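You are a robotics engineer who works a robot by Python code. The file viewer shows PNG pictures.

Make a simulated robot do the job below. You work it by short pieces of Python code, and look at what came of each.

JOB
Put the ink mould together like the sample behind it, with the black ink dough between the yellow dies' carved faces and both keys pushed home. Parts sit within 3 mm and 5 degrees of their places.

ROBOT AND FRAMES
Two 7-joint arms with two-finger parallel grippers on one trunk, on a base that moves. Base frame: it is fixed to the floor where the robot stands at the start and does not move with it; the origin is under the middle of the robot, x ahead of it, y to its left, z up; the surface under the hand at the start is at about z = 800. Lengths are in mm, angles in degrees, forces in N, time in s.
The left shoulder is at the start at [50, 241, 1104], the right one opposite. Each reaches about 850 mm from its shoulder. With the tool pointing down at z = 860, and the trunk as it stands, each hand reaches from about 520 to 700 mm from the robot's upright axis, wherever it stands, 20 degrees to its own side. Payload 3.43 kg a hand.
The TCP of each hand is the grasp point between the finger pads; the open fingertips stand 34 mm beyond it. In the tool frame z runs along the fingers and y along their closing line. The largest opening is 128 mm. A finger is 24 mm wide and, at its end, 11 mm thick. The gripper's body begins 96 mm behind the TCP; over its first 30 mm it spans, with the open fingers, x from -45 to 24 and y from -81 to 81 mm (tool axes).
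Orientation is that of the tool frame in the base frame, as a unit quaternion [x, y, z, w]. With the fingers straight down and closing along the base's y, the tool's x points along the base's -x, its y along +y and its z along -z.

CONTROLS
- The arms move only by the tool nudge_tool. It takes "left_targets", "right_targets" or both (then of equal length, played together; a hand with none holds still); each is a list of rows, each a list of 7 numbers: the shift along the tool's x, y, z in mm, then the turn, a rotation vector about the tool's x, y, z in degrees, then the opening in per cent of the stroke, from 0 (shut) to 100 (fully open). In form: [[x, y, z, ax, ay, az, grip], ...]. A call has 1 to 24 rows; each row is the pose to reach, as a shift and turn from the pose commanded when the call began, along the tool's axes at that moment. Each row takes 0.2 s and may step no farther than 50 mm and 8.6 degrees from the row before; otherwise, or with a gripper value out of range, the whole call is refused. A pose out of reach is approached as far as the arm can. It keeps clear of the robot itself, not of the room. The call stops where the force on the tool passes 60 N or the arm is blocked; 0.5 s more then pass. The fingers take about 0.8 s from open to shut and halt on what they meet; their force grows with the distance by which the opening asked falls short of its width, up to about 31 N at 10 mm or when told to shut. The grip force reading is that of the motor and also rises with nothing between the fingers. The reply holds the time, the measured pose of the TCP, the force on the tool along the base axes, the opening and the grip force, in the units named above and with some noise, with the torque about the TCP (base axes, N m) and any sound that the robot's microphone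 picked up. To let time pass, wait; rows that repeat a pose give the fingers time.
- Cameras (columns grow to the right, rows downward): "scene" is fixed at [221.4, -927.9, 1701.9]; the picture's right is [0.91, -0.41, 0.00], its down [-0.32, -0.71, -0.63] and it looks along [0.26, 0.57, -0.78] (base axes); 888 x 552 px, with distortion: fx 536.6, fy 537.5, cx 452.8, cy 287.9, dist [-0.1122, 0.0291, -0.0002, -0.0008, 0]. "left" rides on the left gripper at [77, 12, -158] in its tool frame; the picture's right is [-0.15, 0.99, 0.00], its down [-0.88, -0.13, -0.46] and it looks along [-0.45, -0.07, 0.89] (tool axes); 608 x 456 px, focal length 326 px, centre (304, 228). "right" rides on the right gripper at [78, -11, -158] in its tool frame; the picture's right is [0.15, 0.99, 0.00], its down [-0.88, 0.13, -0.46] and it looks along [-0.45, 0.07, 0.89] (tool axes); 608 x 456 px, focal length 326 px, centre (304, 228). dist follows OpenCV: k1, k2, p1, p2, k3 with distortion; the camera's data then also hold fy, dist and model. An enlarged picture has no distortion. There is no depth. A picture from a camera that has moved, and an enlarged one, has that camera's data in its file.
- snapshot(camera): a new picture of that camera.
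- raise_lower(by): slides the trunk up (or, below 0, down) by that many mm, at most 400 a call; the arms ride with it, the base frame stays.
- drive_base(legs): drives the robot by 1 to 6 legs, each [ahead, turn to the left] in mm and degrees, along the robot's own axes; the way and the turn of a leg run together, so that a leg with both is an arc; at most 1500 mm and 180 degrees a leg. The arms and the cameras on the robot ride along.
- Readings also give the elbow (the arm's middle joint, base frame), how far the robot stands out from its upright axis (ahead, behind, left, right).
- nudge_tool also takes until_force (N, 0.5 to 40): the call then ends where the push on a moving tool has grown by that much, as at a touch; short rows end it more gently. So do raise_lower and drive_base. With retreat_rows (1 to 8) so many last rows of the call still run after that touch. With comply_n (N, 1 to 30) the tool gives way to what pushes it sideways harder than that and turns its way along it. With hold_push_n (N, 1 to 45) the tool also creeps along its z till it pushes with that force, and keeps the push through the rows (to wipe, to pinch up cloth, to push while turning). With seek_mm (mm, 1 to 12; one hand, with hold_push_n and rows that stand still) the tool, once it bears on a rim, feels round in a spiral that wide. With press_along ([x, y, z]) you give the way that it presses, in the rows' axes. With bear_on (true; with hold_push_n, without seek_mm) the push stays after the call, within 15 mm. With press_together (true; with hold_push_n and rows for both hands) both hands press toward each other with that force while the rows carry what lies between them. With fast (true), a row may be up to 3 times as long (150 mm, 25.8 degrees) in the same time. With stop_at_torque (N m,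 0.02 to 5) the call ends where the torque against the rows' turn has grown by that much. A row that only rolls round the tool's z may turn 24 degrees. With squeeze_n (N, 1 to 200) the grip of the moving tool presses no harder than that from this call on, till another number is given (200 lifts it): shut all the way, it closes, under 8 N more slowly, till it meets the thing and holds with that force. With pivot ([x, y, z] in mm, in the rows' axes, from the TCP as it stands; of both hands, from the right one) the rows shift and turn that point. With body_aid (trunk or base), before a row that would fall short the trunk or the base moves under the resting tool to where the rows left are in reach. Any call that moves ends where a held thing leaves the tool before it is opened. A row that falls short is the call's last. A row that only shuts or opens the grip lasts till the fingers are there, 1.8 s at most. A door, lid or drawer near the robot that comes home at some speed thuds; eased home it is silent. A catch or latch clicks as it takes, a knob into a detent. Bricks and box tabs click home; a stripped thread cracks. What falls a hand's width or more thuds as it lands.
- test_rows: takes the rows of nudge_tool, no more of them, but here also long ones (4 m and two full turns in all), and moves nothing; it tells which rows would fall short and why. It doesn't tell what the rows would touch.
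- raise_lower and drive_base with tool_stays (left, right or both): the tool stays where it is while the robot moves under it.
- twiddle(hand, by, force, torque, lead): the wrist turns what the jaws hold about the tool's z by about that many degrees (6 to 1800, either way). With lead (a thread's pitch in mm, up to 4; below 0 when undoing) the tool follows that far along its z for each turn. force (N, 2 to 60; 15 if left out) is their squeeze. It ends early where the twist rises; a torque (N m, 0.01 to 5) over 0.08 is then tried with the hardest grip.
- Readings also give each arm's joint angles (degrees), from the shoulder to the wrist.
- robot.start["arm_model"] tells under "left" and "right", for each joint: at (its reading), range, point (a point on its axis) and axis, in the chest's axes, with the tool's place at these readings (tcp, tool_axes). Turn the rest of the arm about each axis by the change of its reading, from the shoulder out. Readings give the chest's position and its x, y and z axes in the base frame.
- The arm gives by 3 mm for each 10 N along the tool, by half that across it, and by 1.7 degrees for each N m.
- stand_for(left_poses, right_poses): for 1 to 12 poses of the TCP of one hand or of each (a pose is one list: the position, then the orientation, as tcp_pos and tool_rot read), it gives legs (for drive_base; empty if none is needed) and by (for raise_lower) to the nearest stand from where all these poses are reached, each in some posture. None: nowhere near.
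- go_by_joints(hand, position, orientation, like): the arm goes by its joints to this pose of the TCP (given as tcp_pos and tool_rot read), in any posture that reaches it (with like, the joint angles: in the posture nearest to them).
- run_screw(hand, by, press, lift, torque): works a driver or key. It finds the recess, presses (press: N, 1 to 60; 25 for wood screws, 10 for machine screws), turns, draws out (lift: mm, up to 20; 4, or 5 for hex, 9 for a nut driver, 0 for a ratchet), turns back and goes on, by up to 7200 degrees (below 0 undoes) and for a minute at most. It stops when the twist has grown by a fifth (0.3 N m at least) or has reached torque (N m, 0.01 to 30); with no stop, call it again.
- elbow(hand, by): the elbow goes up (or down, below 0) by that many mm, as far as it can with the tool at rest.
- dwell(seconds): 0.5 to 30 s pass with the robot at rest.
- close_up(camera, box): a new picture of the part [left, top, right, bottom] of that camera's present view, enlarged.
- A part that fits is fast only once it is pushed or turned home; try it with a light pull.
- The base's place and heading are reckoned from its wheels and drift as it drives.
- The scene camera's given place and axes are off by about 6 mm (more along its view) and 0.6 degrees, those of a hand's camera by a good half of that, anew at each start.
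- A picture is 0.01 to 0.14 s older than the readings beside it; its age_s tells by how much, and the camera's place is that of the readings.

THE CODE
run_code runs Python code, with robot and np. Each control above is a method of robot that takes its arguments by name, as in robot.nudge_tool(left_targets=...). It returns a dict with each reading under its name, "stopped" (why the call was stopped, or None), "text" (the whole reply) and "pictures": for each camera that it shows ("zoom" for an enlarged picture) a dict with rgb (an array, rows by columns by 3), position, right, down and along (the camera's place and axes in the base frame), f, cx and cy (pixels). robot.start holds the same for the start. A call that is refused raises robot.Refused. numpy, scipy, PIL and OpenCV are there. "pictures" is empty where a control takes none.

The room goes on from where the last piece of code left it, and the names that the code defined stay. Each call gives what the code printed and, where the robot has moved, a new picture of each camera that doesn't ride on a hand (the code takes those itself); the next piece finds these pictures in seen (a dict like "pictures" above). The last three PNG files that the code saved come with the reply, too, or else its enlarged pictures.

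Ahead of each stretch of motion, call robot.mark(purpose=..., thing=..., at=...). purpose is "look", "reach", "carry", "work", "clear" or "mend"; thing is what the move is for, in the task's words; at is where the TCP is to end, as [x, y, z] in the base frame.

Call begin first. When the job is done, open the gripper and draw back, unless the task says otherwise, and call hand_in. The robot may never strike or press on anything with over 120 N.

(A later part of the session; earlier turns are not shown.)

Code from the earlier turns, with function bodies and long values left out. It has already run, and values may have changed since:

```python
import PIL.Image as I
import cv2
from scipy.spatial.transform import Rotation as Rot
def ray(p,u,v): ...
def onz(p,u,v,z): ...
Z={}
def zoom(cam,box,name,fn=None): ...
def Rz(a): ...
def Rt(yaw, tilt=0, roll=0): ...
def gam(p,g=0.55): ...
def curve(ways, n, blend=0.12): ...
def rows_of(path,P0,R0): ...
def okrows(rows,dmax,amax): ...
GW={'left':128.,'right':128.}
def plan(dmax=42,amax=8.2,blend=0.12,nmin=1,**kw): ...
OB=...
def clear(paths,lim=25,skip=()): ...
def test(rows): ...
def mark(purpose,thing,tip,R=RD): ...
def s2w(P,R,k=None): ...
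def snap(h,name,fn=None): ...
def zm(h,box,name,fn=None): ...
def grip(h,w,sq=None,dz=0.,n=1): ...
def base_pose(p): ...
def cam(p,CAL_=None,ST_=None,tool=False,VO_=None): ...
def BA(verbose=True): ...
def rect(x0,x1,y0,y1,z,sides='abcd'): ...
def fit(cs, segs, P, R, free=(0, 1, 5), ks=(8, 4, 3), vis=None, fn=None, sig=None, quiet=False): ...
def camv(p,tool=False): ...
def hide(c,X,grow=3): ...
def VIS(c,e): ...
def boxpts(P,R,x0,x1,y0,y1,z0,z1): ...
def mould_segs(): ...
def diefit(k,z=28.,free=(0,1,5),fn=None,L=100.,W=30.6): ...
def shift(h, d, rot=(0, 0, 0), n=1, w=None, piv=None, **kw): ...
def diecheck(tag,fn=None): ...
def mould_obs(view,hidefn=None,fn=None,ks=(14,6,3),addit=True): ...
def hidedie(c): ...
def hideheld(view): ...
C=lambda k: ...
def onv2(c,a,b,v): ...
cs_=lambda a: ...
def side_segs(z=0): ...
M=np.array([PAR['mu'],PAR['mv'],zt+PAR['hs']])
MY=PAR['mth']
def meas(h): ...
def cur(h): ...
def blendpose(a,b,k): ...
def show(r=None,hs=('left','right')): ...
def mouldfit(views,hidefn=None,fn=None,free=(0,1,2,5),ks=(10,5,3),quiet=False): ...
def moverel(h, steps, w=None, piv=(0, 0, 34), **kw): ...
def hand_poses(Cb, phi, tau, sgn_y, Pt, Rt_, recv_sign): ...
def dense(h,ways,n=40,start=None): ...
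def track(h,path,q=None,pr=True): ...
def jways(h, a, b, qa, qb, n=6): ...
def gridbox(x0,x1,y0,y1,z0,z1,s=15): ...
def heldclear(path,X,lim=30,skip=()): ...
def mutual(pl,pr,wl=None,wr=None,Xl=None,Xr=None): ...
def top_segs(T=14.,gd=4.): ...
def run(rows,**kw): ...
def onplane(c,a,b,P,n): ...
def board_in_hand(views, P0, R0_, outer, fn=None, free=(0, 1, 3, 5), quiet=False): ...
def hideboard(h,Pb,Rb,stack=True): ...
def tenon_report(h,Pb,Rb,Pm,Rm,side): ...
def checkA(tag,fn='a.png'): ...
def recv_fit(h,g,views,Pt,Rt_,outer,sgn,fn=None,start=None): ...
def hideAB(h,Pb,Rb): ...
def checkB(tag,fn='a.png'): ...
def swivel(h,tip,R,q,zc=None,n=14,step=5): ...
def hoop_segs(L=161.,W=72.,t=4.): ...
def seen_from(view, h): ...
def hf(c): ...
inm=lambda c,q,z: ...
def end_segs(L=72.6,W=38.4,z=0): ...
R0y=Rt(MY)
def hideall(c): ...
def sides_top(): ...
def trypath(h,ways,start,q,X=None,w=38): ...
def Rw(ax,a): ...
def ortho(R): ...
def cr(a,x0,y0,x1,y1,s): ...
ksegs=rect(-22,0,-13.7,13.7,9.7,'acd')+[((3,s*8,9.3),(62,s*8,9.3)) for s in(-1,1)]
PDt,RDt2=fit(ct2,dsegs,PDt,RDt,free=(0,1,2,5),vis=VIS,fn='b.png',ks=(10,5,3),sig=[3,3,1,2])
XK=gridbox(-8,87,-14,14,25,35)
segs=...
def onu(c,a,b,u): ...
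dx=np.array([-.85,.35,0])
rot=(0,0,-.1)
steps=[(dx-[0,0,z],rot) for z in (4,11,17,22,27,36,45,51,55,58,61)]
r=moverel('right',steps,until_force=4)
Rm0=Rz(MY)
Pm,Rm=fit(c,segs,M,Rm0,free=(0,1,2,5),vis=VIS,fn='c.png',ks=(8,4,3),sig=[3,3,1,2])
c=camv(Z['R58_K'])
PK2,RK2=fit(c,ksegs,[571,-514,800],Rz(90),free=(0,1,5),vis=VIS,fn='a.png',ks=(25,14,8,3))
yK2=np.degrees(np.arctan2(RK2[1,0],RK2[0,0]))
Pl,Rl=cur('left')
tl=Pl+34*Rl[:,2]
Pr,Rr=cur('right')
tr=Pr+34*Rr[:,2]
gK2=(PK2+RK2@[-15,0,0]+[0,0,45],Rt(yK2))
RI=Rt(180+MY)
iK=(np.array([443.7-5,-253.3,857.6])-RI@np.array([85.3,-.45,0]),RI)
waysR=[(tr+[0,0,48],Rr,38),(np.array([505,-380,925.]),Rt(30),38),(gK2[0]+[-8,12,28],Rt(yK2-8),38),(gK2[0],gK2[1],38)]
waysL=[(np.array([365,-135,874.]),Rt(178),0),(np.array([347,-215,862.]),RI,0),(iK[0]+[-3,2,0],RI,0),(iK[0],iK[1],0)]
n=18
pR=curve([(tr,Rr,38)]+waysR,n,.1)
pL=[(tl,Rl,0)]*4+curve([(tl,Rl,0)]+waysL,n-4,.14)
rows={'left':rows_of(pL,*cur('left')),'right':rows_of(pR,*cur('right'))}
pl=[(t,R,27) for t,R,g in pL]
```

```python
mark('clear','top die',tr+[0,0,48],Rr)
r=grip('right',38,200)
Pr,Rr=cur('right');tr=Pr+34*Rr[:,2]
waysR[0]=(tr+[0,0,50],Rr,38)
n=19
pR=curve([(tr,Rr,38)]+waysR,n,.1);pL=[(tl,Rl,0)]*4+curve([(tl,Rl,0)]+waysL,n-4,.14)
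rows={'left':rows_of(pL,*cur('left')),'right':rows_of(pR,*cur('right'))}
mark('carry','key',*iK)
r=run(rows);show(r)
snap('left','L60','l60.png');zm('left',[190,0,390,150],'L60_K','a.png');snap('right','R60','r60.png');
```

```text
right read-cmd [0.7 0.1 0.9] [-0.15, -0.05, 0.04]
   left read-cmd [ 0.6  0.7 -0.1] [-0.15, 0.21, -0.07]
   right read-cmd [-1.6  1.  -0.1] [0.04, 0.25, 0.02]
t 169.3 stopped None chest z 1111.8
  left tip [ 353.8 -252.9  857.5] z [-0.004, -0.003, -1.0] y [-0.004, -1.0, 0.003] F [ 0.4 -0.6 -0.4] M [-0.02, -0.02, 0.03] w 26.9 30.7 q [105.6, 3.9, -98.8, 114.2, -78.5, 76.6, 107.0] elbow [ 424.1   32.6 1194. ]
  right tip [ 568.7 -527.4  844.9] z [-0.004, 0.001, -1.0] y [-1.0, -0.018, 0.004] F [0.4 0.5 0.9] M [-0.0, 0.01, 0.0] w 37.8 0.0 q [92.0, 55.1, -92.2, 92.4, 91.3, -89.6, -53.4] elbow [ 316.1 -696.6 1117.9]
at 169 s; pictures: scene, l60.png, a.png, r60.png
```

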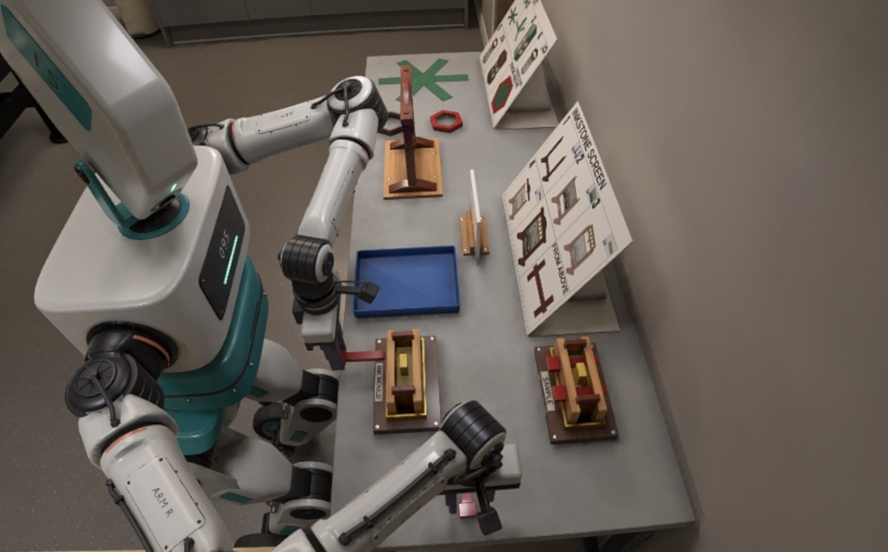

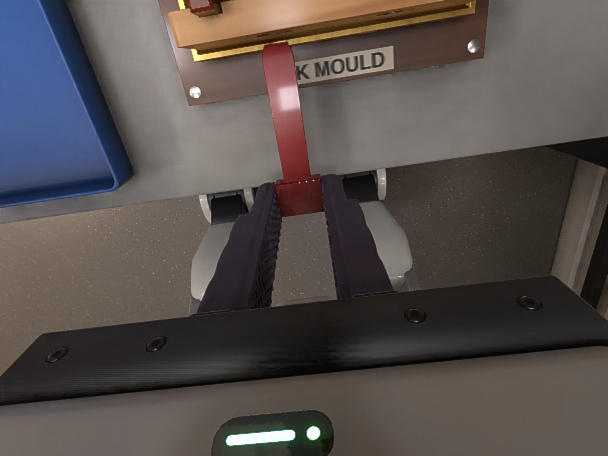

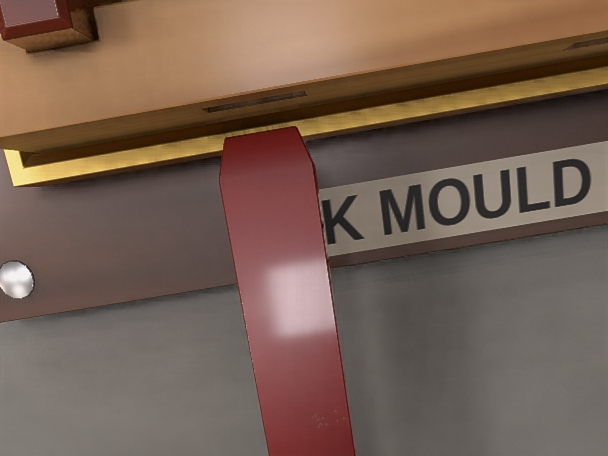

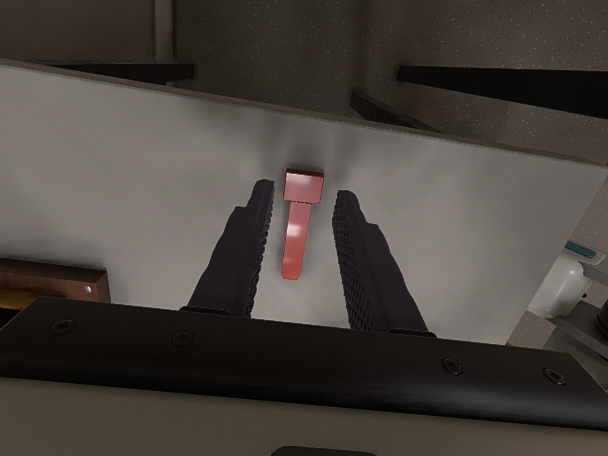

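```python
zm('left',[226,5,330,83],'L60_t','a.png')
p=zoom('scene',[330,315,450,390],'S60','b.png');p['h']='scene';p['stand']=0
zm('right',[235,160,375,290],'R60_K')
c=cam(Z['L60_K'])
print('hole top edge',onz(c,203,108,867),onz(c,305,91,867),'bottom',onz(c,209,113,856),onz(c,306,96,856))
print('key tip',onz(c,225,138,864),onz(c,297,126,864),'shank',onz(c,220,181,866),onz(c,313,164,866),onz(c,268,450,866),onz(c,354,450,866))
print('A top outer',onz(c,10,136,878),onz(c,600,28,878),'groove',onz(c,96,40,878),onz(c,20,53,878))
ct=camv(Z['L60_K'],tool=True);print('tip in tool',onz(ct,225,138,27.5),onz(ct,297,126,27.5))
```

```text
hole top edge [ 443.9 -244.8  867. ] [ 443.8 -261.3  867. ] bottom [ 443.8 -244.4  856. ] [ 443.8 -261.1  856. ]
key tip [ 439.4 -247.1  864. ] [ 439.3 -259.1  864. ] shank [ 433.3 -245.2  866. ] [ 433.5 -260.9  866. ] [ 388.4 -244.9  866. ] [ 386.  -260.8  866. ]
A top outer [ 443.8 -216.3  878. ] [ 444.4 -305.4  878. ] groove [ 453.8 -232.4  878. ] [ 453.9 -220.9  878. ]
tip in tool [85.5 -6.1 27.5] [85.5  5.9 27.5]
at 169 s; pictures: a.png, b.png
```

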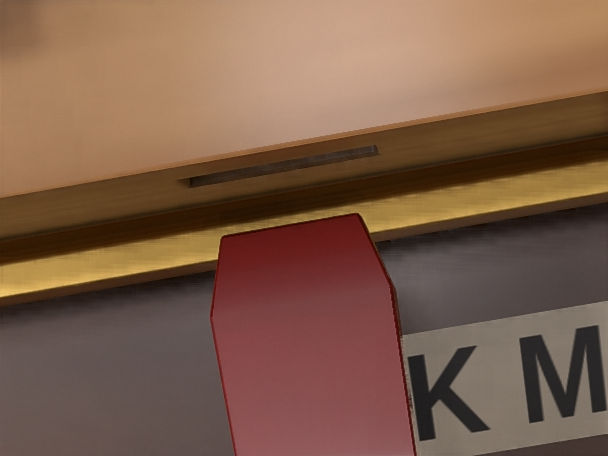

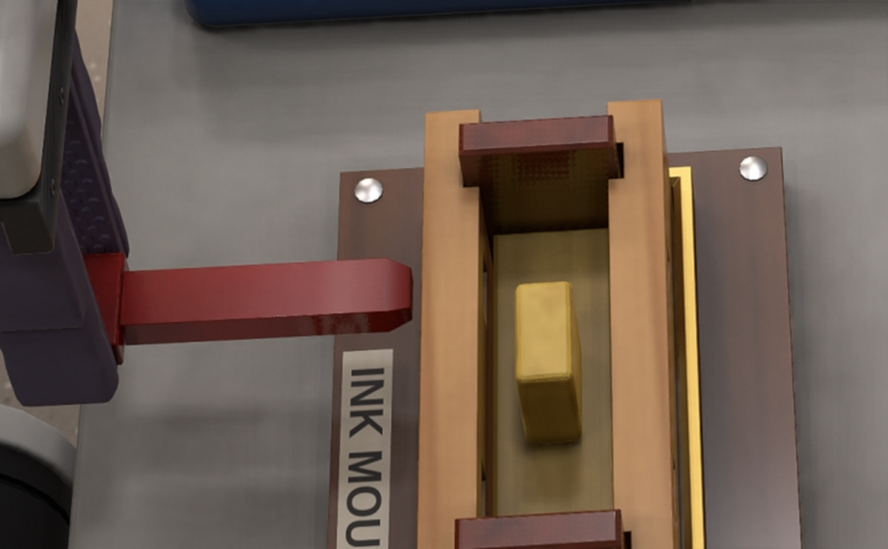

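```python
def onvv(c,a,b,v):
    o,d=ray(c,a,b);return o+d*(v-o[1])/d[1]
c=cam(Z['S60'])
g1=onz(c,478,187,878);g2=onz(c,426,113,878);g3=onz(c,609,179,878);print('groove A near corner',g1,'A far end',g2,'groove B',g3)
off=g1[1]-(M[1]+50.1);print(off, g2[1]-(M[1]+75))
vk=-253.5+off
for nm,q,dv in(('top far',(380,259),8),('top near',(380,311),-8),('bottom near',(380,332),-8),('top far h',(135,270),8),('top near h',(135,323),-8),('bottom near h',(135,344),-8)):
    print(nm,onvv(c,*q,vk+dv).round(1))
I.fromarray(cv2.resize(gam(Z['S60'],.7)[230:360,300:520],None,fx=5,fy=5,interpolation=cv2.INTER_CUBIC)).save('a.png')
```

```text
groove A near corner [ 457.3 -234.1  878. ] A far end [ 443.9 -210.5  878. ] groove B [ 490.3 -234.   878. ]
-0.7792566341895224 -2.128680011575966
top far [ 431.6 -246.3  866.4]
top near [ 432.  -262.3  867.5]
bottom near [ 430.9 -262.3  857.6]
top far h [ 370.4 -246.3  867.9]
top near h [ 371.4 -262.3  868.6]
bottom near h [ 369.9 -262.3  858.8]
at 169 s; pictures: a.png
```

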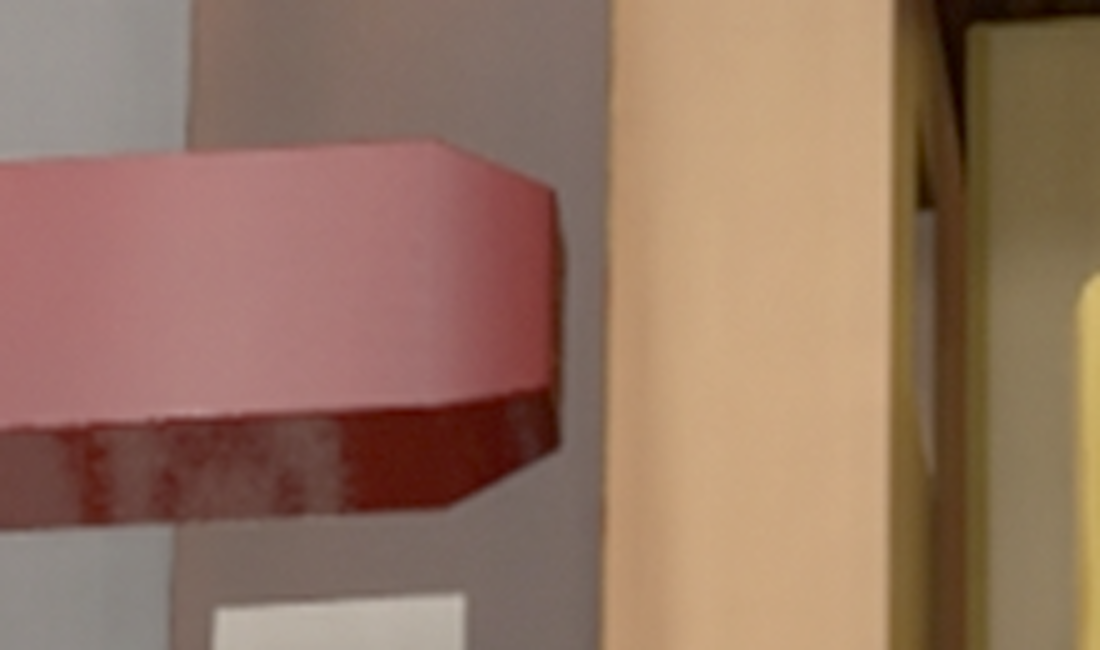

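```python
c=camv(Z['R60_K'])
ksegs2=rect(-22,0,-13.7,13.7,9.7,'abcd')+[((3,s*8,9.5),(62,s*8,9.5)) for s in(-1,1)]
PK2,RK2=fit(c,ksegs2,PK2,RK2,free=(0,1,5),vis=VIS,fn='a.png',ks=(14,8,3))
yK2=np.degrees(np.arctan2(RK2[1,0],RK2[0,0]));print(PK2,yK2,seen_from('R60_K','right'))
```

```text
fit [568.2, -512.21, 800.0] dx [-2.08, 1.22, 0.22] res [(0, 0, 16, -1.8), (0, 1, 16, -2.6), (0, 2, 16, -0.4), (0, 3, 22, -0.2), (0, 4, 38, -0.3), (0, 5, 37, 0.5)]
[ 568.2 -512.2  800. ] 91.19738445283899 [ 1.2 -0.7  0.1]
at 169 s; pictures: a.png
```

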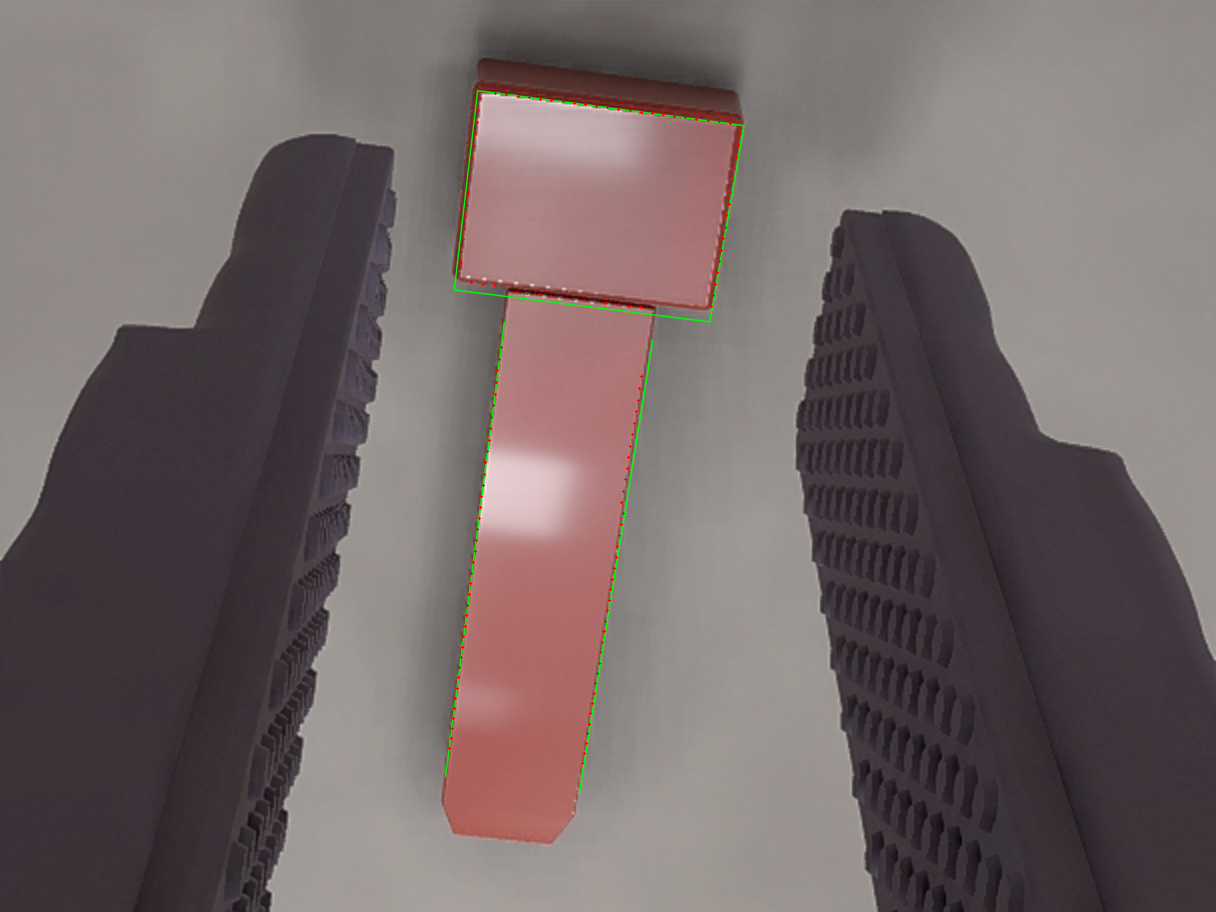

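```python
Pl,Rl=cur('left');tl=Pl+34*Rl[:,2]
Pr,Rr=cur('right');tr=Pr+34*Rr[:,2]
piv=np.array([85.4,-.1,30.]);Q=Rw((0,1,0),-.85)@Rz(.1)
print('key axis after',(Q@Rl@[1,0,-0.015]).round(4)*[1,1,1], 'before',(Rl@[1,0,0]).round(4))
Rn=Q@Rl;Pn=Pl+Rl@piv-Rn@piv+[0,.15,-.3];tn=Pn+34*Rn[:,2]
dirK=Rz(MY)@[1,0,0]
S=[0,3,7,12,19,28,38,46,51,56,63,69,73,76,78.5]
pL=[(tn+s*dirK,Rn,0) for s in S]
tK2=PK2+RK2@[-16.3,0,0]+[0,0,1.5]+.7*seen_from('R60_K','right');RK2h=Rt(yK2)
fr=[0,.04,.14,.28,.44,.62,.8,.92,.98,1,1,1,1,1,1]
pR=[(tr+(tK2-tr)*f+np.array([(tK2-tr)[0],(tK2-tr)[1],0])*(min(1,f*2.5)-f),RK2h,38) for f in fr]
rows={'left':rows_of(pL,Pl,Rl),'right':rows_of(pR,Pr,Rr)}
print(np.round(rows['left'][0],2),np.round(rows['left'][-1],2),np.round(rows['right'][-1],2))
mark('work','key',pL[-1][0],Rn)
r=run(rows,until_force=5);show(r)
snap('left','L61','l61.png');p=zoom('scene',[330,315,450,390],'S61','b.png');p['h']='scene';p['stand']=0
zm('right',[215,155,395,325],'R61_K','c.png');
```

```text
key axis after [ 1. -0.  0.] before [ 1. -0. -0.]
[-0.4 -0.   1.6  0.   0.8 -0.1  0. ] [78.1 -0.   1.5  0.   0.8 -0.1  0. ] [ 0.9  0.6 43.4  0.1  0.  -0.2 29.7]
   left read-cmd [ 0.9 -0.4  1.6] [-0.14, -0.07, -0.37]
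   right read-cmd [0.9 0.5 0.7] [-0.03, 0.16, -0.35]
t 173.4 stopped None chest z 1111.5
  left tip [ 433.  -254.   857.6] z [0.015, -0.003, -1.0] y [-0.008, -1.0, 0.003] F [-0.4  1.7  0.7] M [0.05, 0.05, 0.05] w 26.9 31.2 q [104.3, 5.6, -100.9, 101.7, -78.5, 77.9, 92.9] elbow [ 427.3   41.8 1181.1]
  right tip [ 570.2 -528.5  802.2] z [-0.003, -0.001, -1.0] y [-1.0, -0.015, 0.003] F [ 0.1 -0.6  0.3] M [-0.0, -0.02, 0.02] w 37.8 0.1 q [89.2, 55.0, -96.1, 92.0, 89.4, -83.6, -53.5] elbow [ 315.7 -693.1 1109.1]
at 173 s; pictures: scene, l61.png, b.png, c.png
```

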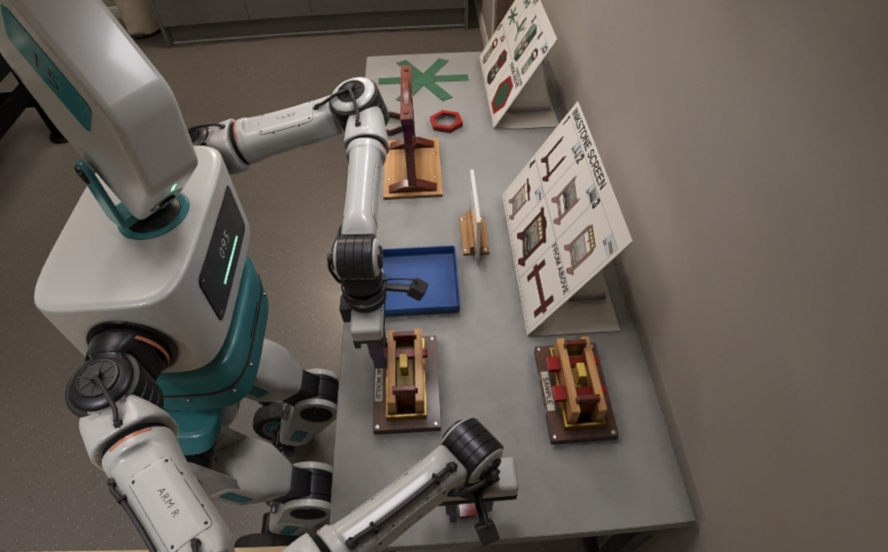

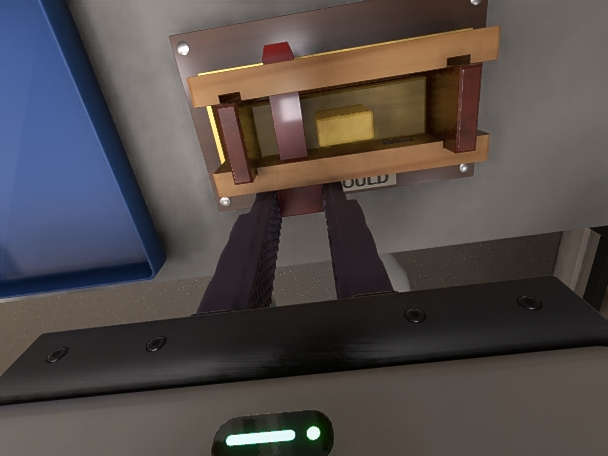

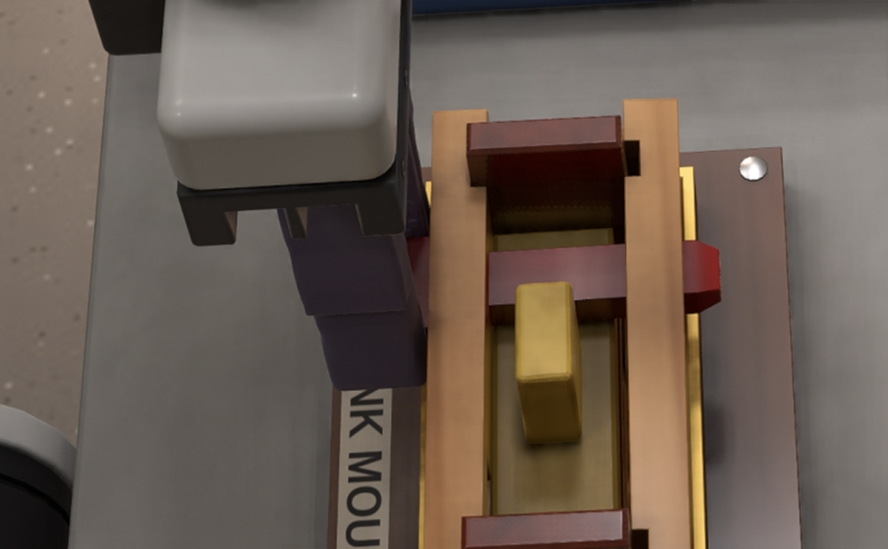

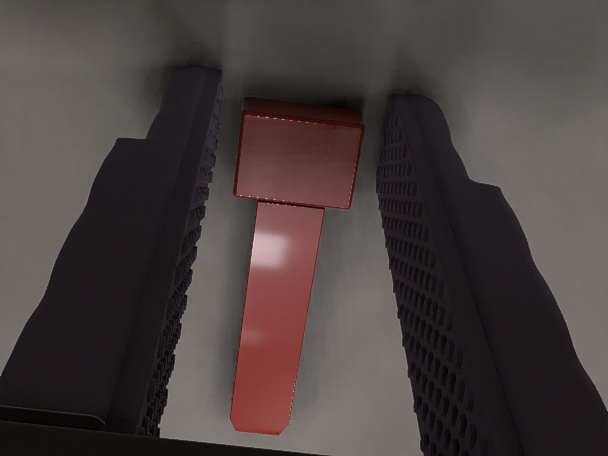

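```python
Pl,Rl=cur('left');tl=Pl+34*Rl[:,2]
pL=[(tl+np.array([-2.1,.25,.1])*f,Rl,0) for f in (.35,.7,1,1)]
rows={'left':rows_of(pL,Pl,Rl),'right':[[0,0,0,0,0,0,0]]*4}
mark('work','key',pL[-1][0],Rl)
r=run(rows,squeeze_n=200);show(r)
zm('left',[160,10,510,272],'L62_m','a.png');p=zoom('scene',[330,315,450,390],'S62','b.png');p['h']='scene';p['stand']=0
zm('right',[215,155,395,325],'R62_K','c.png');
```

```text
left read-cmd [-1.7  0.4 -0. ] [-0.12, -0.06, -0.45]
   right read-cmd [0.5 0.6 0.6] [-0.15, -0.05, 0.11]
t 174.7 stopped None chest z 1111.5
  left tip [ 428.5 -253.   856.3] z [0.015, -0.003, -1.0] y [-0.011, -1.0, 0.003] F [-0.4 -0.3  0.2] M [-0.0, 0.03, 0.03] w 26.9 30.9 q [104.4, 5.6, -100.9, 102.2, -78.6, 77.8, 93.3] elbow [ 426.    41.2 1185.4]
  right tip [ 570.  -528.4  802.2] z [0.001, -0.003, -1.0] y [-1.0, -0.022, -0.0] F [ 0.6  0.7 -0.3] M [0.02, -0.0, 0.02] w 27.1 31.0 q [89.2, 55.2, -96.0, 92.4, 89.2, -83.4, -53.6] elbow [ 313.7 -696.8 1105.6]
at 175 s; pictures: scene, a.png, b.png, c.png
```

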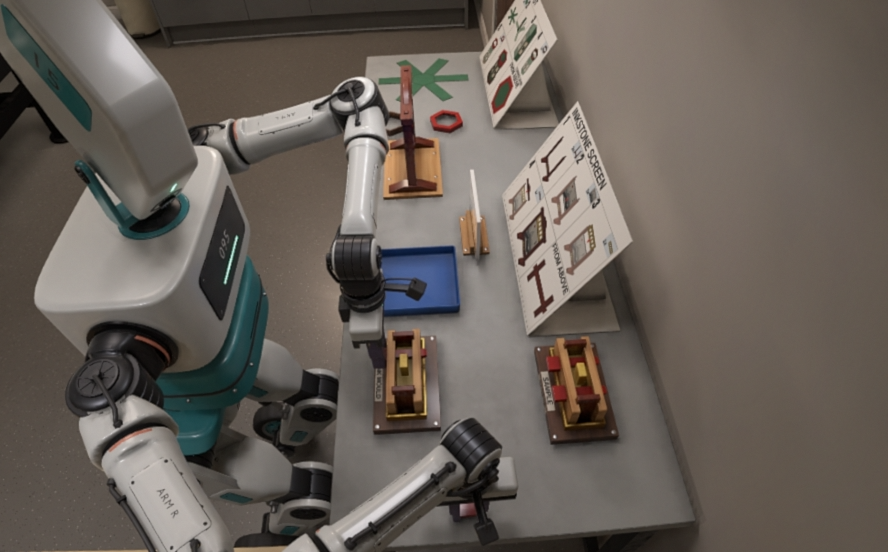

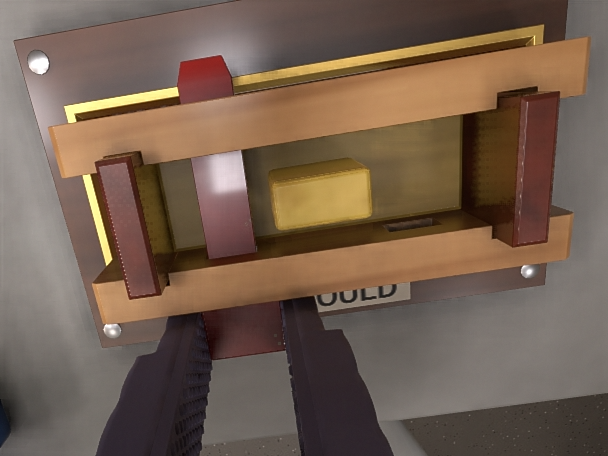

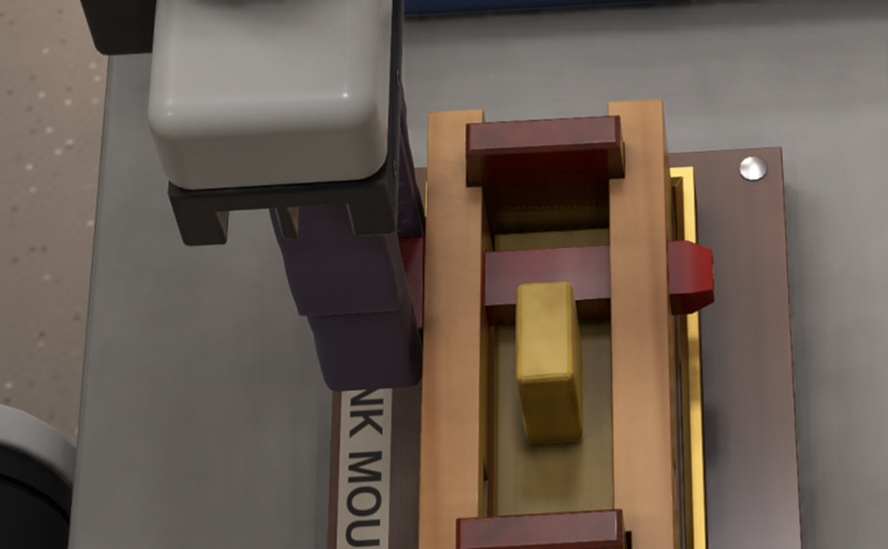

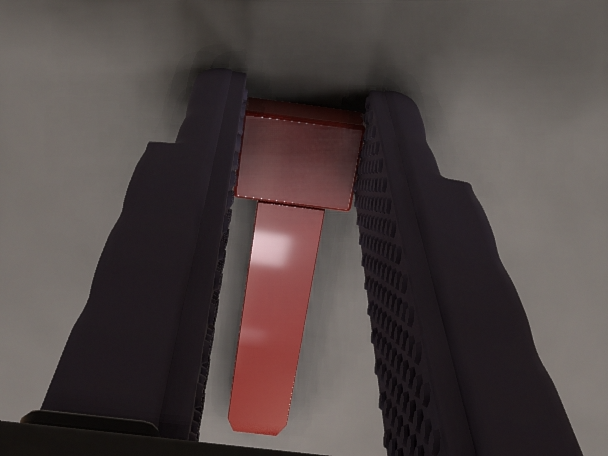

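```python
zm('left',[250,140,354,218],'L62_h','a.png')
c=cam(Z['L62_m']);Pl,Rl=s2w(*base_pose(Z['L62_m']))
print('tip',onz(c,184,61,864),onz(c,221,55,864),'A outer',onz(c,110,322,878),onz(c,560,259,878),'A inner',onz(c,200,269,878),onz(c,480,229,878),'B outer',onz(c,70,124,878),onz(c,580,38,878),'B inner',onz(c,200,156,878),onz(c,480,112,878))
print('shoulder by tool',Pl+Rl@[13.3,0,29],'head back',onz(c,215,358,867.5),onz(c,280,351,867.5))
ct=camv(Z['L57_K'],tool=True)
for z in (23,24,25,26): print(z,'shoulder top',onz(ct,248,363,z),onz(ct,351,347,z),'back',onz(ct,262,437,z),onz(ct,361,424,z),'shank/shoulder',onz(ct,267,357,z+1),onz(ct,329,348,z+1))
I.fromarray(np.hstack([cv2.resize(gam(Z[k],.7)[200:400,360:500],None,fx=4,fy=4,interpolation=cv2.INTER_CUBIC) for k in('S61','S62')])).save('b.png')
```

```text
tip [ 514.1 -248.8  864. ] [ 513.9 -259.6  864. ] A outer [ 444.4 -211.2  878. ] [ 442.9 -353.9  878. ] A inner [ 457.1 -243.4  878. ] [ 456.1 -329.2  878. ] B outer [ 503.  -215.6  878. ] [ 502.3 -354.   878. ] B inner [ 489.3 -249.7  878. ] [ 488.5 -328.4  878. ]
shoulder by tool [ 441.7 -253.2  861.5] head back [ 421.9 -241.1  867.5] [ 421.  -264.3  867.5]
23 shoulder top [ 13.6 -13.   23. ] [14.1 13.2 23. ] back [ -7.2 -13.1  23. ] [-7.3 13.3 23. ] shank/shoulder [14.2 -8.1 24. ] [14.3  7.7 24. ]
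24 shoulder top [ 13.3 -13.1  24. ] [13.7 13.2 24. ] back [ -7.7 -13.2  24. ] [-7.7 13.3 24. ] shank/shoulder [13.8 -8.2 25. ] [13.9  7.7 25. ]
25 shoulder top [ 12.9 -13.3  25. ] [13.4 13.2 25. ] back [ -8.1 -13.4  25. ] [-8.2 13.3 25. ] shank/shoulder [13.5 -8.3 26. ] [13.6  7.7 26. ]
26 shoulder top [ 12.6 -13.4  26. ] [13.  13.2 26. ] back [ -8.6 -13.5  26. ] [-8.6 13.3 26. ] shank/shoulder [13.1 -8.4 27. ] [13.2  7.7 27. ]
at 175 s; pictures: a.png, b.png
```

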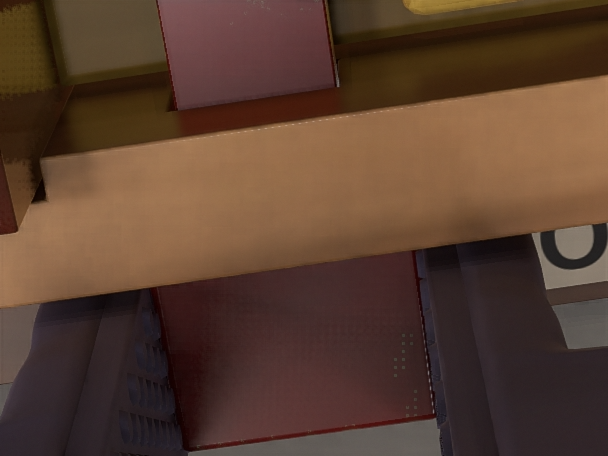

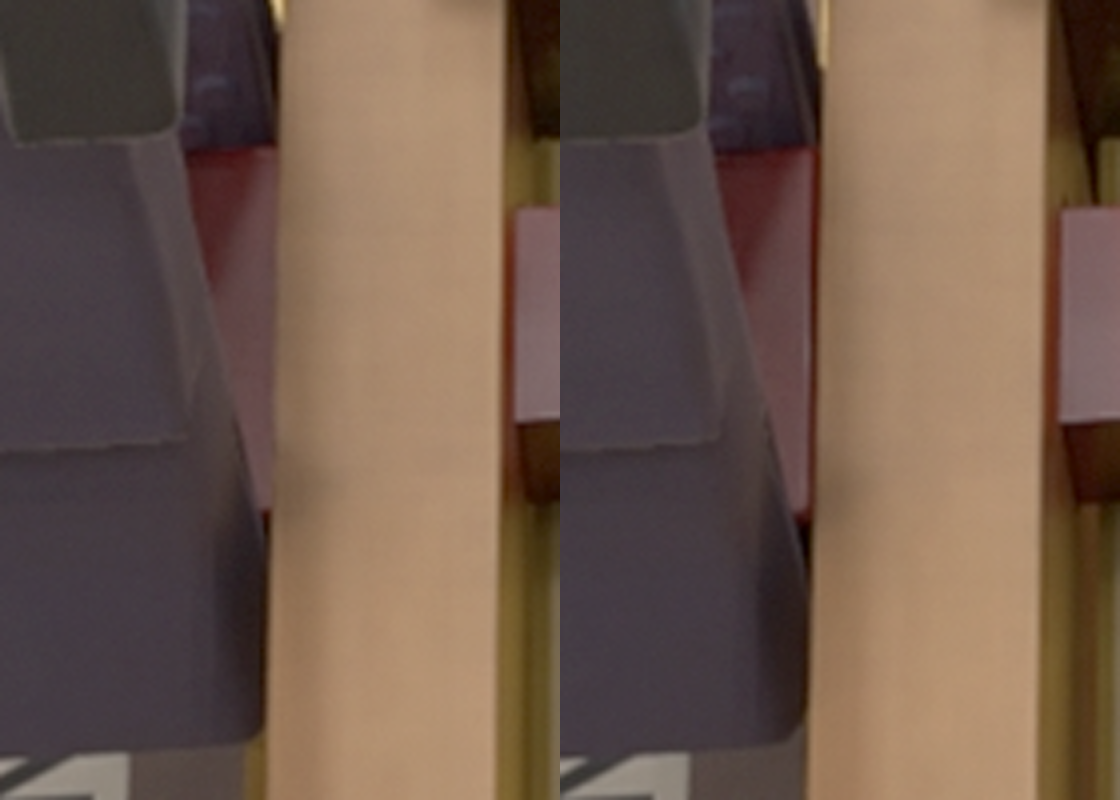

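```python
ct=camv(Z['R62_K'],tool=True)
for z in (23,24,25): print(z,'shoulder',onz(ct,234,196,z),onz(ct,350,210,z),'back',onz(ct,243,115,z),onz(ct,362,128,z),'tip',onz(ct,234,430,z+4),onz(ct,276,435,z+4),'shank',onz(ct,258,206,z+1),onz(ct,324,213,z+1),onz(ct,229,415,z+2),onz(ct,287,421,z+2))
RK2t=np.diag([-1.,1,-1])
PK2t,RK2t2=fit(ct,[((3,s*8,10),(62,s*8,10)) for s in(-1,1)],[-15,0,35.5],RK2t,free=(1,5),vis=VIS,fn='a.png',ks=(10,5,3))
XK2=gridbox(-88,7,-14,14,24,36)
Pl,Rl=cur('left');tl=Pl+34*Rl[:,2]
Pr,Rr=cur('right');tr=Pr+34*Rr[:,2]
OB['key1']=(421,516,-268,-239,855,868);OB['knob']=(466,481,-298,-269,855,887)
iK2=(np.array([351.,-313.3,858]),R0y)
pinch=(np.array([473.6,-221.5,858.]),Rt(90+MY,-32));zp=pinch[1][:,2]
prep=(pinch[0]-34*zp,pinch[1])
GW['left']=36
waysL=[(tl+[-4,0,30],Rl,36),(np.array([440,-205,915.]),Rt(160,-5),50),(prep[0]-22*zp,Rt(100,-29),76),(prep[0],prep[1],76)]
waysR=[(tr+[0,0,55],Rr,0),(np.array([480,-430,912.]),Rt(52),0),(np.array([378,-338,914.]),Rt(9),0),(np.array([346,-314,893.]),R0y,0),(iK2[0]+[-4,0,8],R0y,0),(iK2[0],R0y,0)]
rows,paths=plan(left=waysL,right=waysR,dmax=34,blend=.1)
pr_=[(t,R,27) for t,R,g in paths['right']]
clear({'left':paths['left'],'right':pr_},20);heldclear(pr_,XK2,30);ql=track('left',paths['left']);qr=track('right',pr_);mutual(paths['left'],pr_,None,None,None,XK2);test(rows)
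trypath('left',[pinch],prep,ql,None,76)
mutual([(pinch[0],pinch[1],60)]*3,[(iK2[0]+[d,0,0],R0y,27) for d in(0,40,78)])
GW['left']=0
```

```text
23 shoulder [-14.  -13.7  23. ] [-13.9  13.2  23. ] back [  6.  -13.9  23. ] [ 6.6 12.4 23. ] tip [-87.   -6.2  27. ] [-87.2   5.3  27. ] shank [-16.4  -7.9  24. ] [-16.1   7.5  24. ] [-80.2  -8.1  25. ] [-80.2   7.4  25. ]
24 shoulder [-14.6 -13.7  24. ] [-14.4  13.4  24. ] back [  5.6 -13.9  24. ] [ 6.2 12.6 24. ] tip [-87.9  -6.2  28. ] [-88.1   5.4  28. ] shank [-16.9  -7.9  25. ] [-16.6   7.6  25. ] [-81.1  -8.1  26. ] [-81.1   7.5  26. ]
25 shoulder [-15.1 -13.7  25. ] [-15.   13.5  25. ] back [  5.2 -13.9  25. ] [ 5.8 12.7 25. ] tip [-88.9  -6.1  29. ] [-89.    5.5  29. ] shank [-17.4  -7.9  26. ] [-17.1   7.7  26. ] [-82.   -8.1  27. ] [-81.9   7.6  27. ]
  fit [-15.0, -0.06, 35.5] dx [-0.06, 0.36] res [(0, 0, 32, -0.5), (0, 1, 32, 0.5)]
left 16 rows; near: {('finger', 'sideA'): (2.5, 0), ('finger', 'end2'): (12.5, 1), ('finger', 'key1'): (4.0, 0), ('finger', 'sideB'): (15.7, 15)}
right 16 rows; near: {('finger', 'table'): (18.8, 0)}
   held near {'table': (16.7, 0), 'end1': (14.4, 12), 'knob': (23.5, 12), 'sideA': (4.0, 15), 'stack': (23.0, 15), 'hoop': (20.0, 15)}
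   left fails [] end q [ 90.  42. -90. 115. -79.  60. -20.] min [  90.    6. -100.  103.  -87.   60.  -20.] max [109.  42. -90. 122. -76.  82.  93.] max step 11.0 elbow [ 368.  221. 1113.] arm near {}
   right fails [] end q [102.  34. -97. 136.  96. -83. 101.] min [ 91.  34. -97.  92.  90. -95. -54.] max [106.  56. -90. 136. 105. -83. 101.] max step 14.0 elbow [ 389. -610. 1163.] arm near {}
   hands apart [189, 193, 191, 176, 159, 140, 125, 115, 106, 98, 92, 90, 92, 90, 89, 90]
every row is in reach
left 36 rows; near: {('finger', 'sideA'): (7.4, 35), ('finger', 'sideB'): (6.6, 35), ('finger', 'end2'): (17.6, 35), ('finger', 'key1'): (7.2, 35), ('finger', 'hoop'): (15.7, 35)}
   left fails [] end q [ 88.  38. -92. 114. -84.  57. -18.] min [ 88.  38. -92. 114. -84.  57. -20.] max [ 90.  42. -90. 115. -79.  60. -18.] max step 0.0 elbow [ 379.  207. 1101.] arm near {}
   hands apart [84, 56, 48]
at 175 s; pictures: scene, a.png
```

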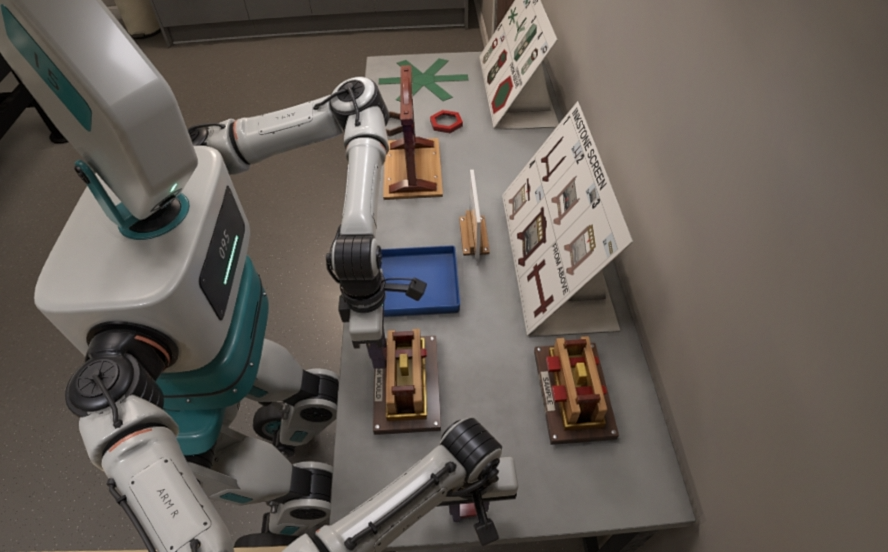

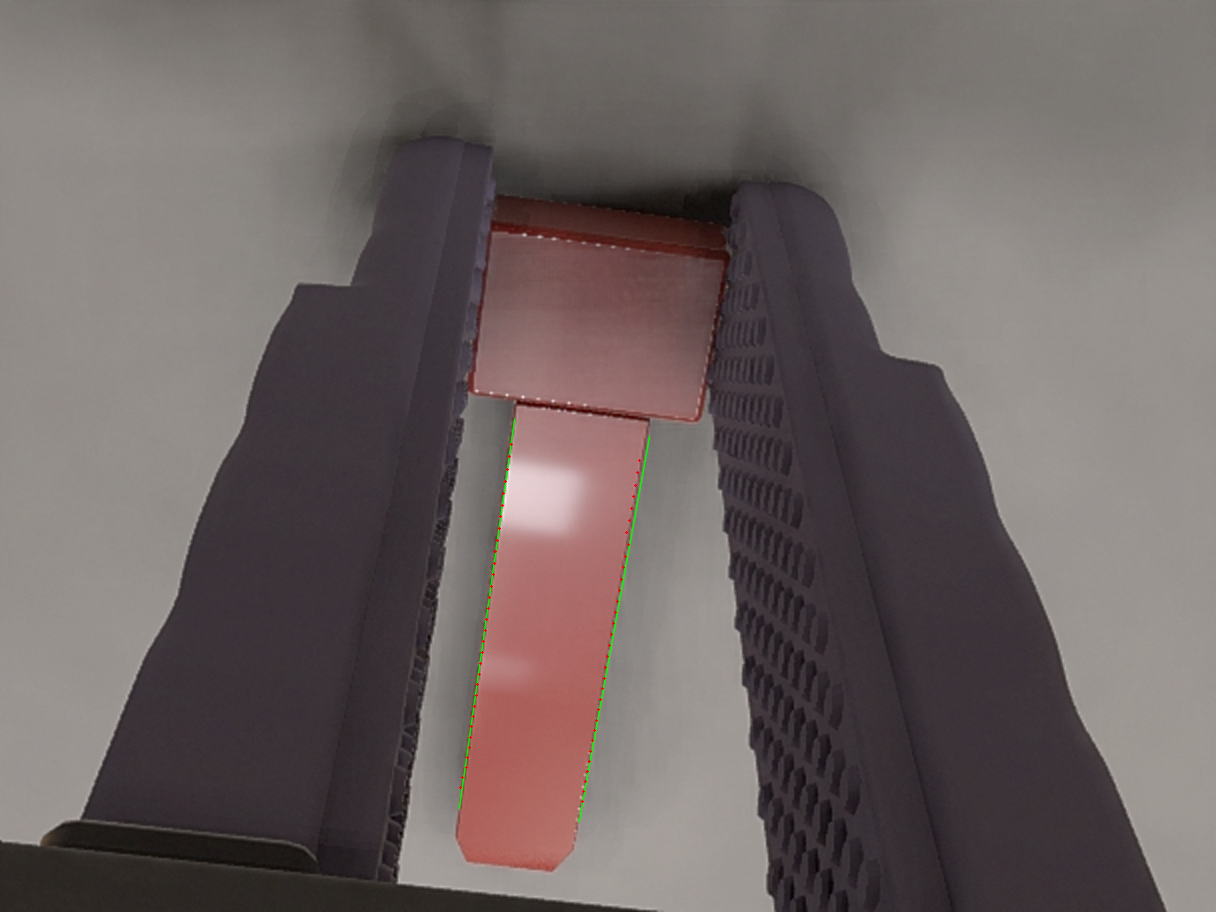

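```python
mark('work','key',tl+[1.2,0,0],Rl)
r=moverel('left',[((.7,0,0),),((1.3,0,0),)])
p=zoom('scene',[330,315,450,390],'S63','a.png');p['h']='scene';p['stand']=0
mark('clear','key',tl+[-4,0,30],Rl)
r=grip('left',36,200)
Pl,Rl=cur('left');tl=Pl+34*Rl[:,2]
R2i=Rw((0,1,0),-.85)@R0y
iK2=(np.array([351.,-313.1,857.3]),R2i)
waysL=[(tl+[-5,0,32],Rl,36),(np.array([440,-203,917.]),Rt(160,-5),50),(prep[0]-22*zp,Rt(100,-29),76),(prep[0],prep[1],76)]
waysR=[(tr+[0,0,55],Rr,0),(np.array([480,-430,912.]),Rt(52),0),(np.array([378,-338,916.]),Rt(9),0),(np.array([345,-314,895.]),R0y,0),(iK2[0]+[-4,0,8],R2i,0),(iK2[0],R2i,0)]
rows,paths=plan(left=waysL,right=waysR,dmax=30,blend=.1,nmin=18)
pr_=[(t,R,27) for t,R,g in paths['right']]
clear({'left':paths['left'],'right':pr_},20);heldclear(pr_,XK2,30)
print([((t-tl).round(),round(np.degrees(Rot.from_matrix(R@Rl.T).magnitude()),1)) for t,R,g in paths['left'][:5]])
mark('carry','key',*iK2)
r=run(rows);show(r)
snap('left','L64','l64.png');snap('right','R64','r64.png');
```

```text
left read-cmd [-1.4 -1.1  1. ] [-0.1, -0.05, -0.25]
   left read-cmd [-1.2 -0.9  0.8] [-0.08, -0.04, -0.21]
left 18 rows; near: {('finger', 'sideA'): (1.9, 0), ('finger', 'end2'): (12.9, 0), ('finger', 'key1'): (3.8, 0), ('finger', 'sideB'): (15.7, 17)}
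right 18 rows; near: {('finger', 'table'): (16.7, 0)}
   held near {'table': (14.7, 0), 'end1': (12.8, 14), 'knob': (25.1, 14), 'sideA': (3.9, 17), 'stack': (23.3, 17), 'hoop': (20.6, 17)}
[(array([-2.,  0., 13.]), np.float64(0.2)), (array([-3.,  6., 32.]), np.float64(2.3)), (array([ 1., 20., 43.]), np.float64(8.1)), (array([ 5., 36., 52.]), np.float64(14.4)), (array([ 9., 48., 59.]), np.float64(20.7))]
   left read-cmd [1.1 0.1 0.6] [-0.33, 0.09, 0.07]
   right read-cmd [-0.9  0.7 -0.4] [-0.17, -0.11, -0.19]
t 180.1 stopped None chest z 1113.1
  left tip [ 474.7 -203.5  887.6] z [-0.002, -0.535, -0.845] y [-1.0, 0.002, 0.002] F [ 0.4 -0.9 -0.1] M [-0.02, -0.02, -0.01] w 76.1 0.0 q [89.2, 41.4, -88.5, 114.7, -79.5, 60.4, -19.9] elbow [ 369.2  222.3 1108.1]
  right tip [ 350.2 -312.5  856.9] z [0.017, -0.003, -1.0] y [0.006, 1.0, -0.003] F [ 0.4 -0.   0.2] M [0.01, -0.01, 0.0] w 27.1 30.9 q [101.0, 34.1, -96.7, 137.0, 95.0, -83.4, 102.7] elbow [ 386.7 -604.7 1160.7]
at 180 s; pictures: scene, a.png, l64.png, r64.png
```

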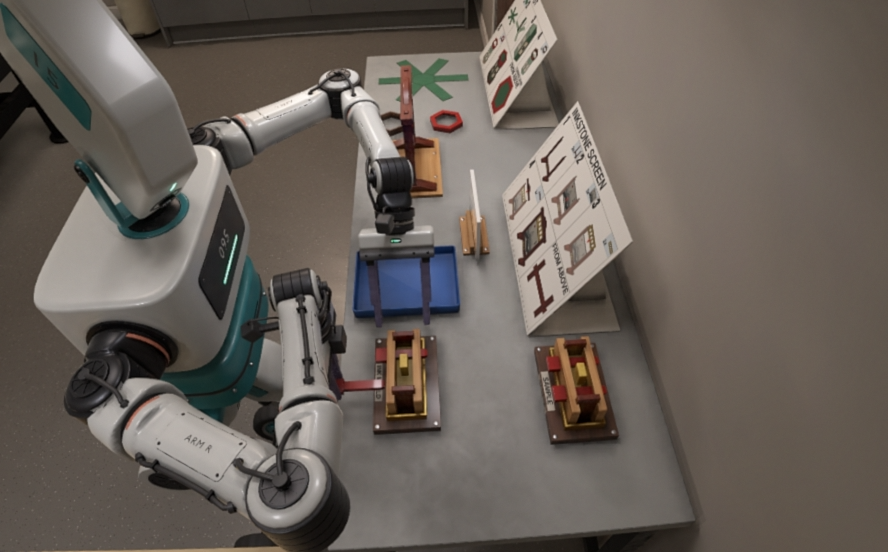

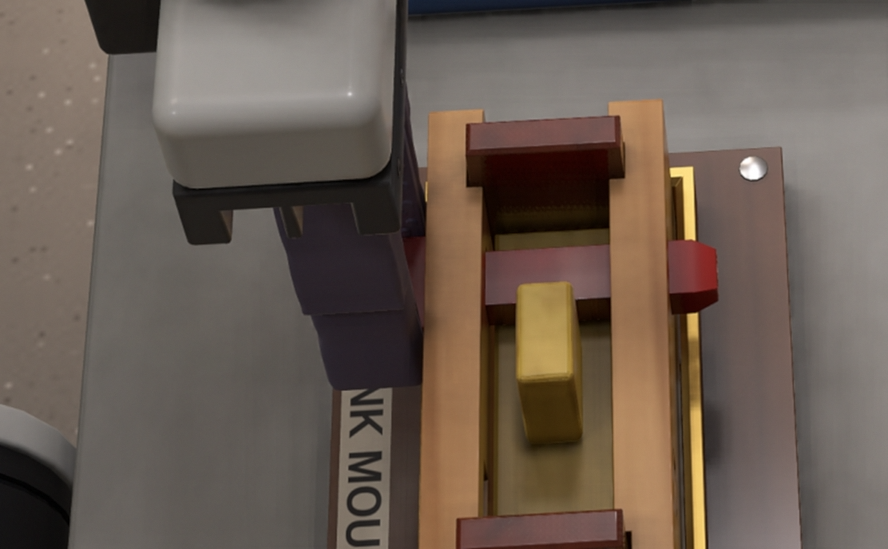

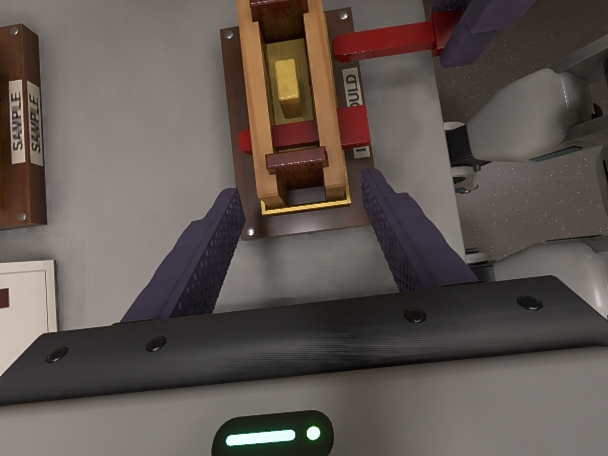

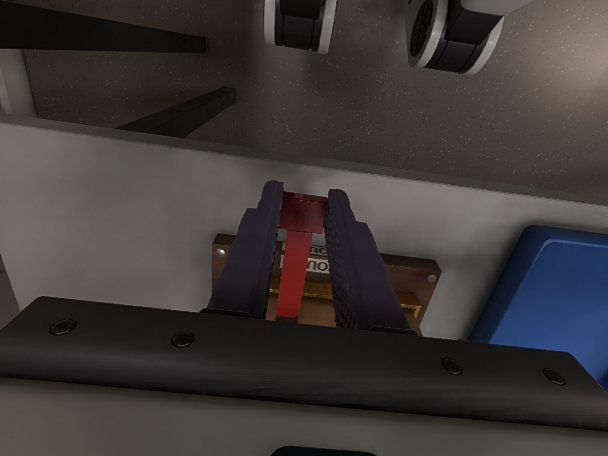

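```python
zm('right',[240,262,344,340],'R64_t','a.png')
zm('left',[215,0,455,220],'L64_m','b.png')
zm('left',[300,10,404,88],'L64_t')
p=zoom('scene',[330,330,450,420],'S64','c.png');p['h']='scene';p['stand']=0
```

```text
at 180 s; pictures: a.png, b.png, c.png
```

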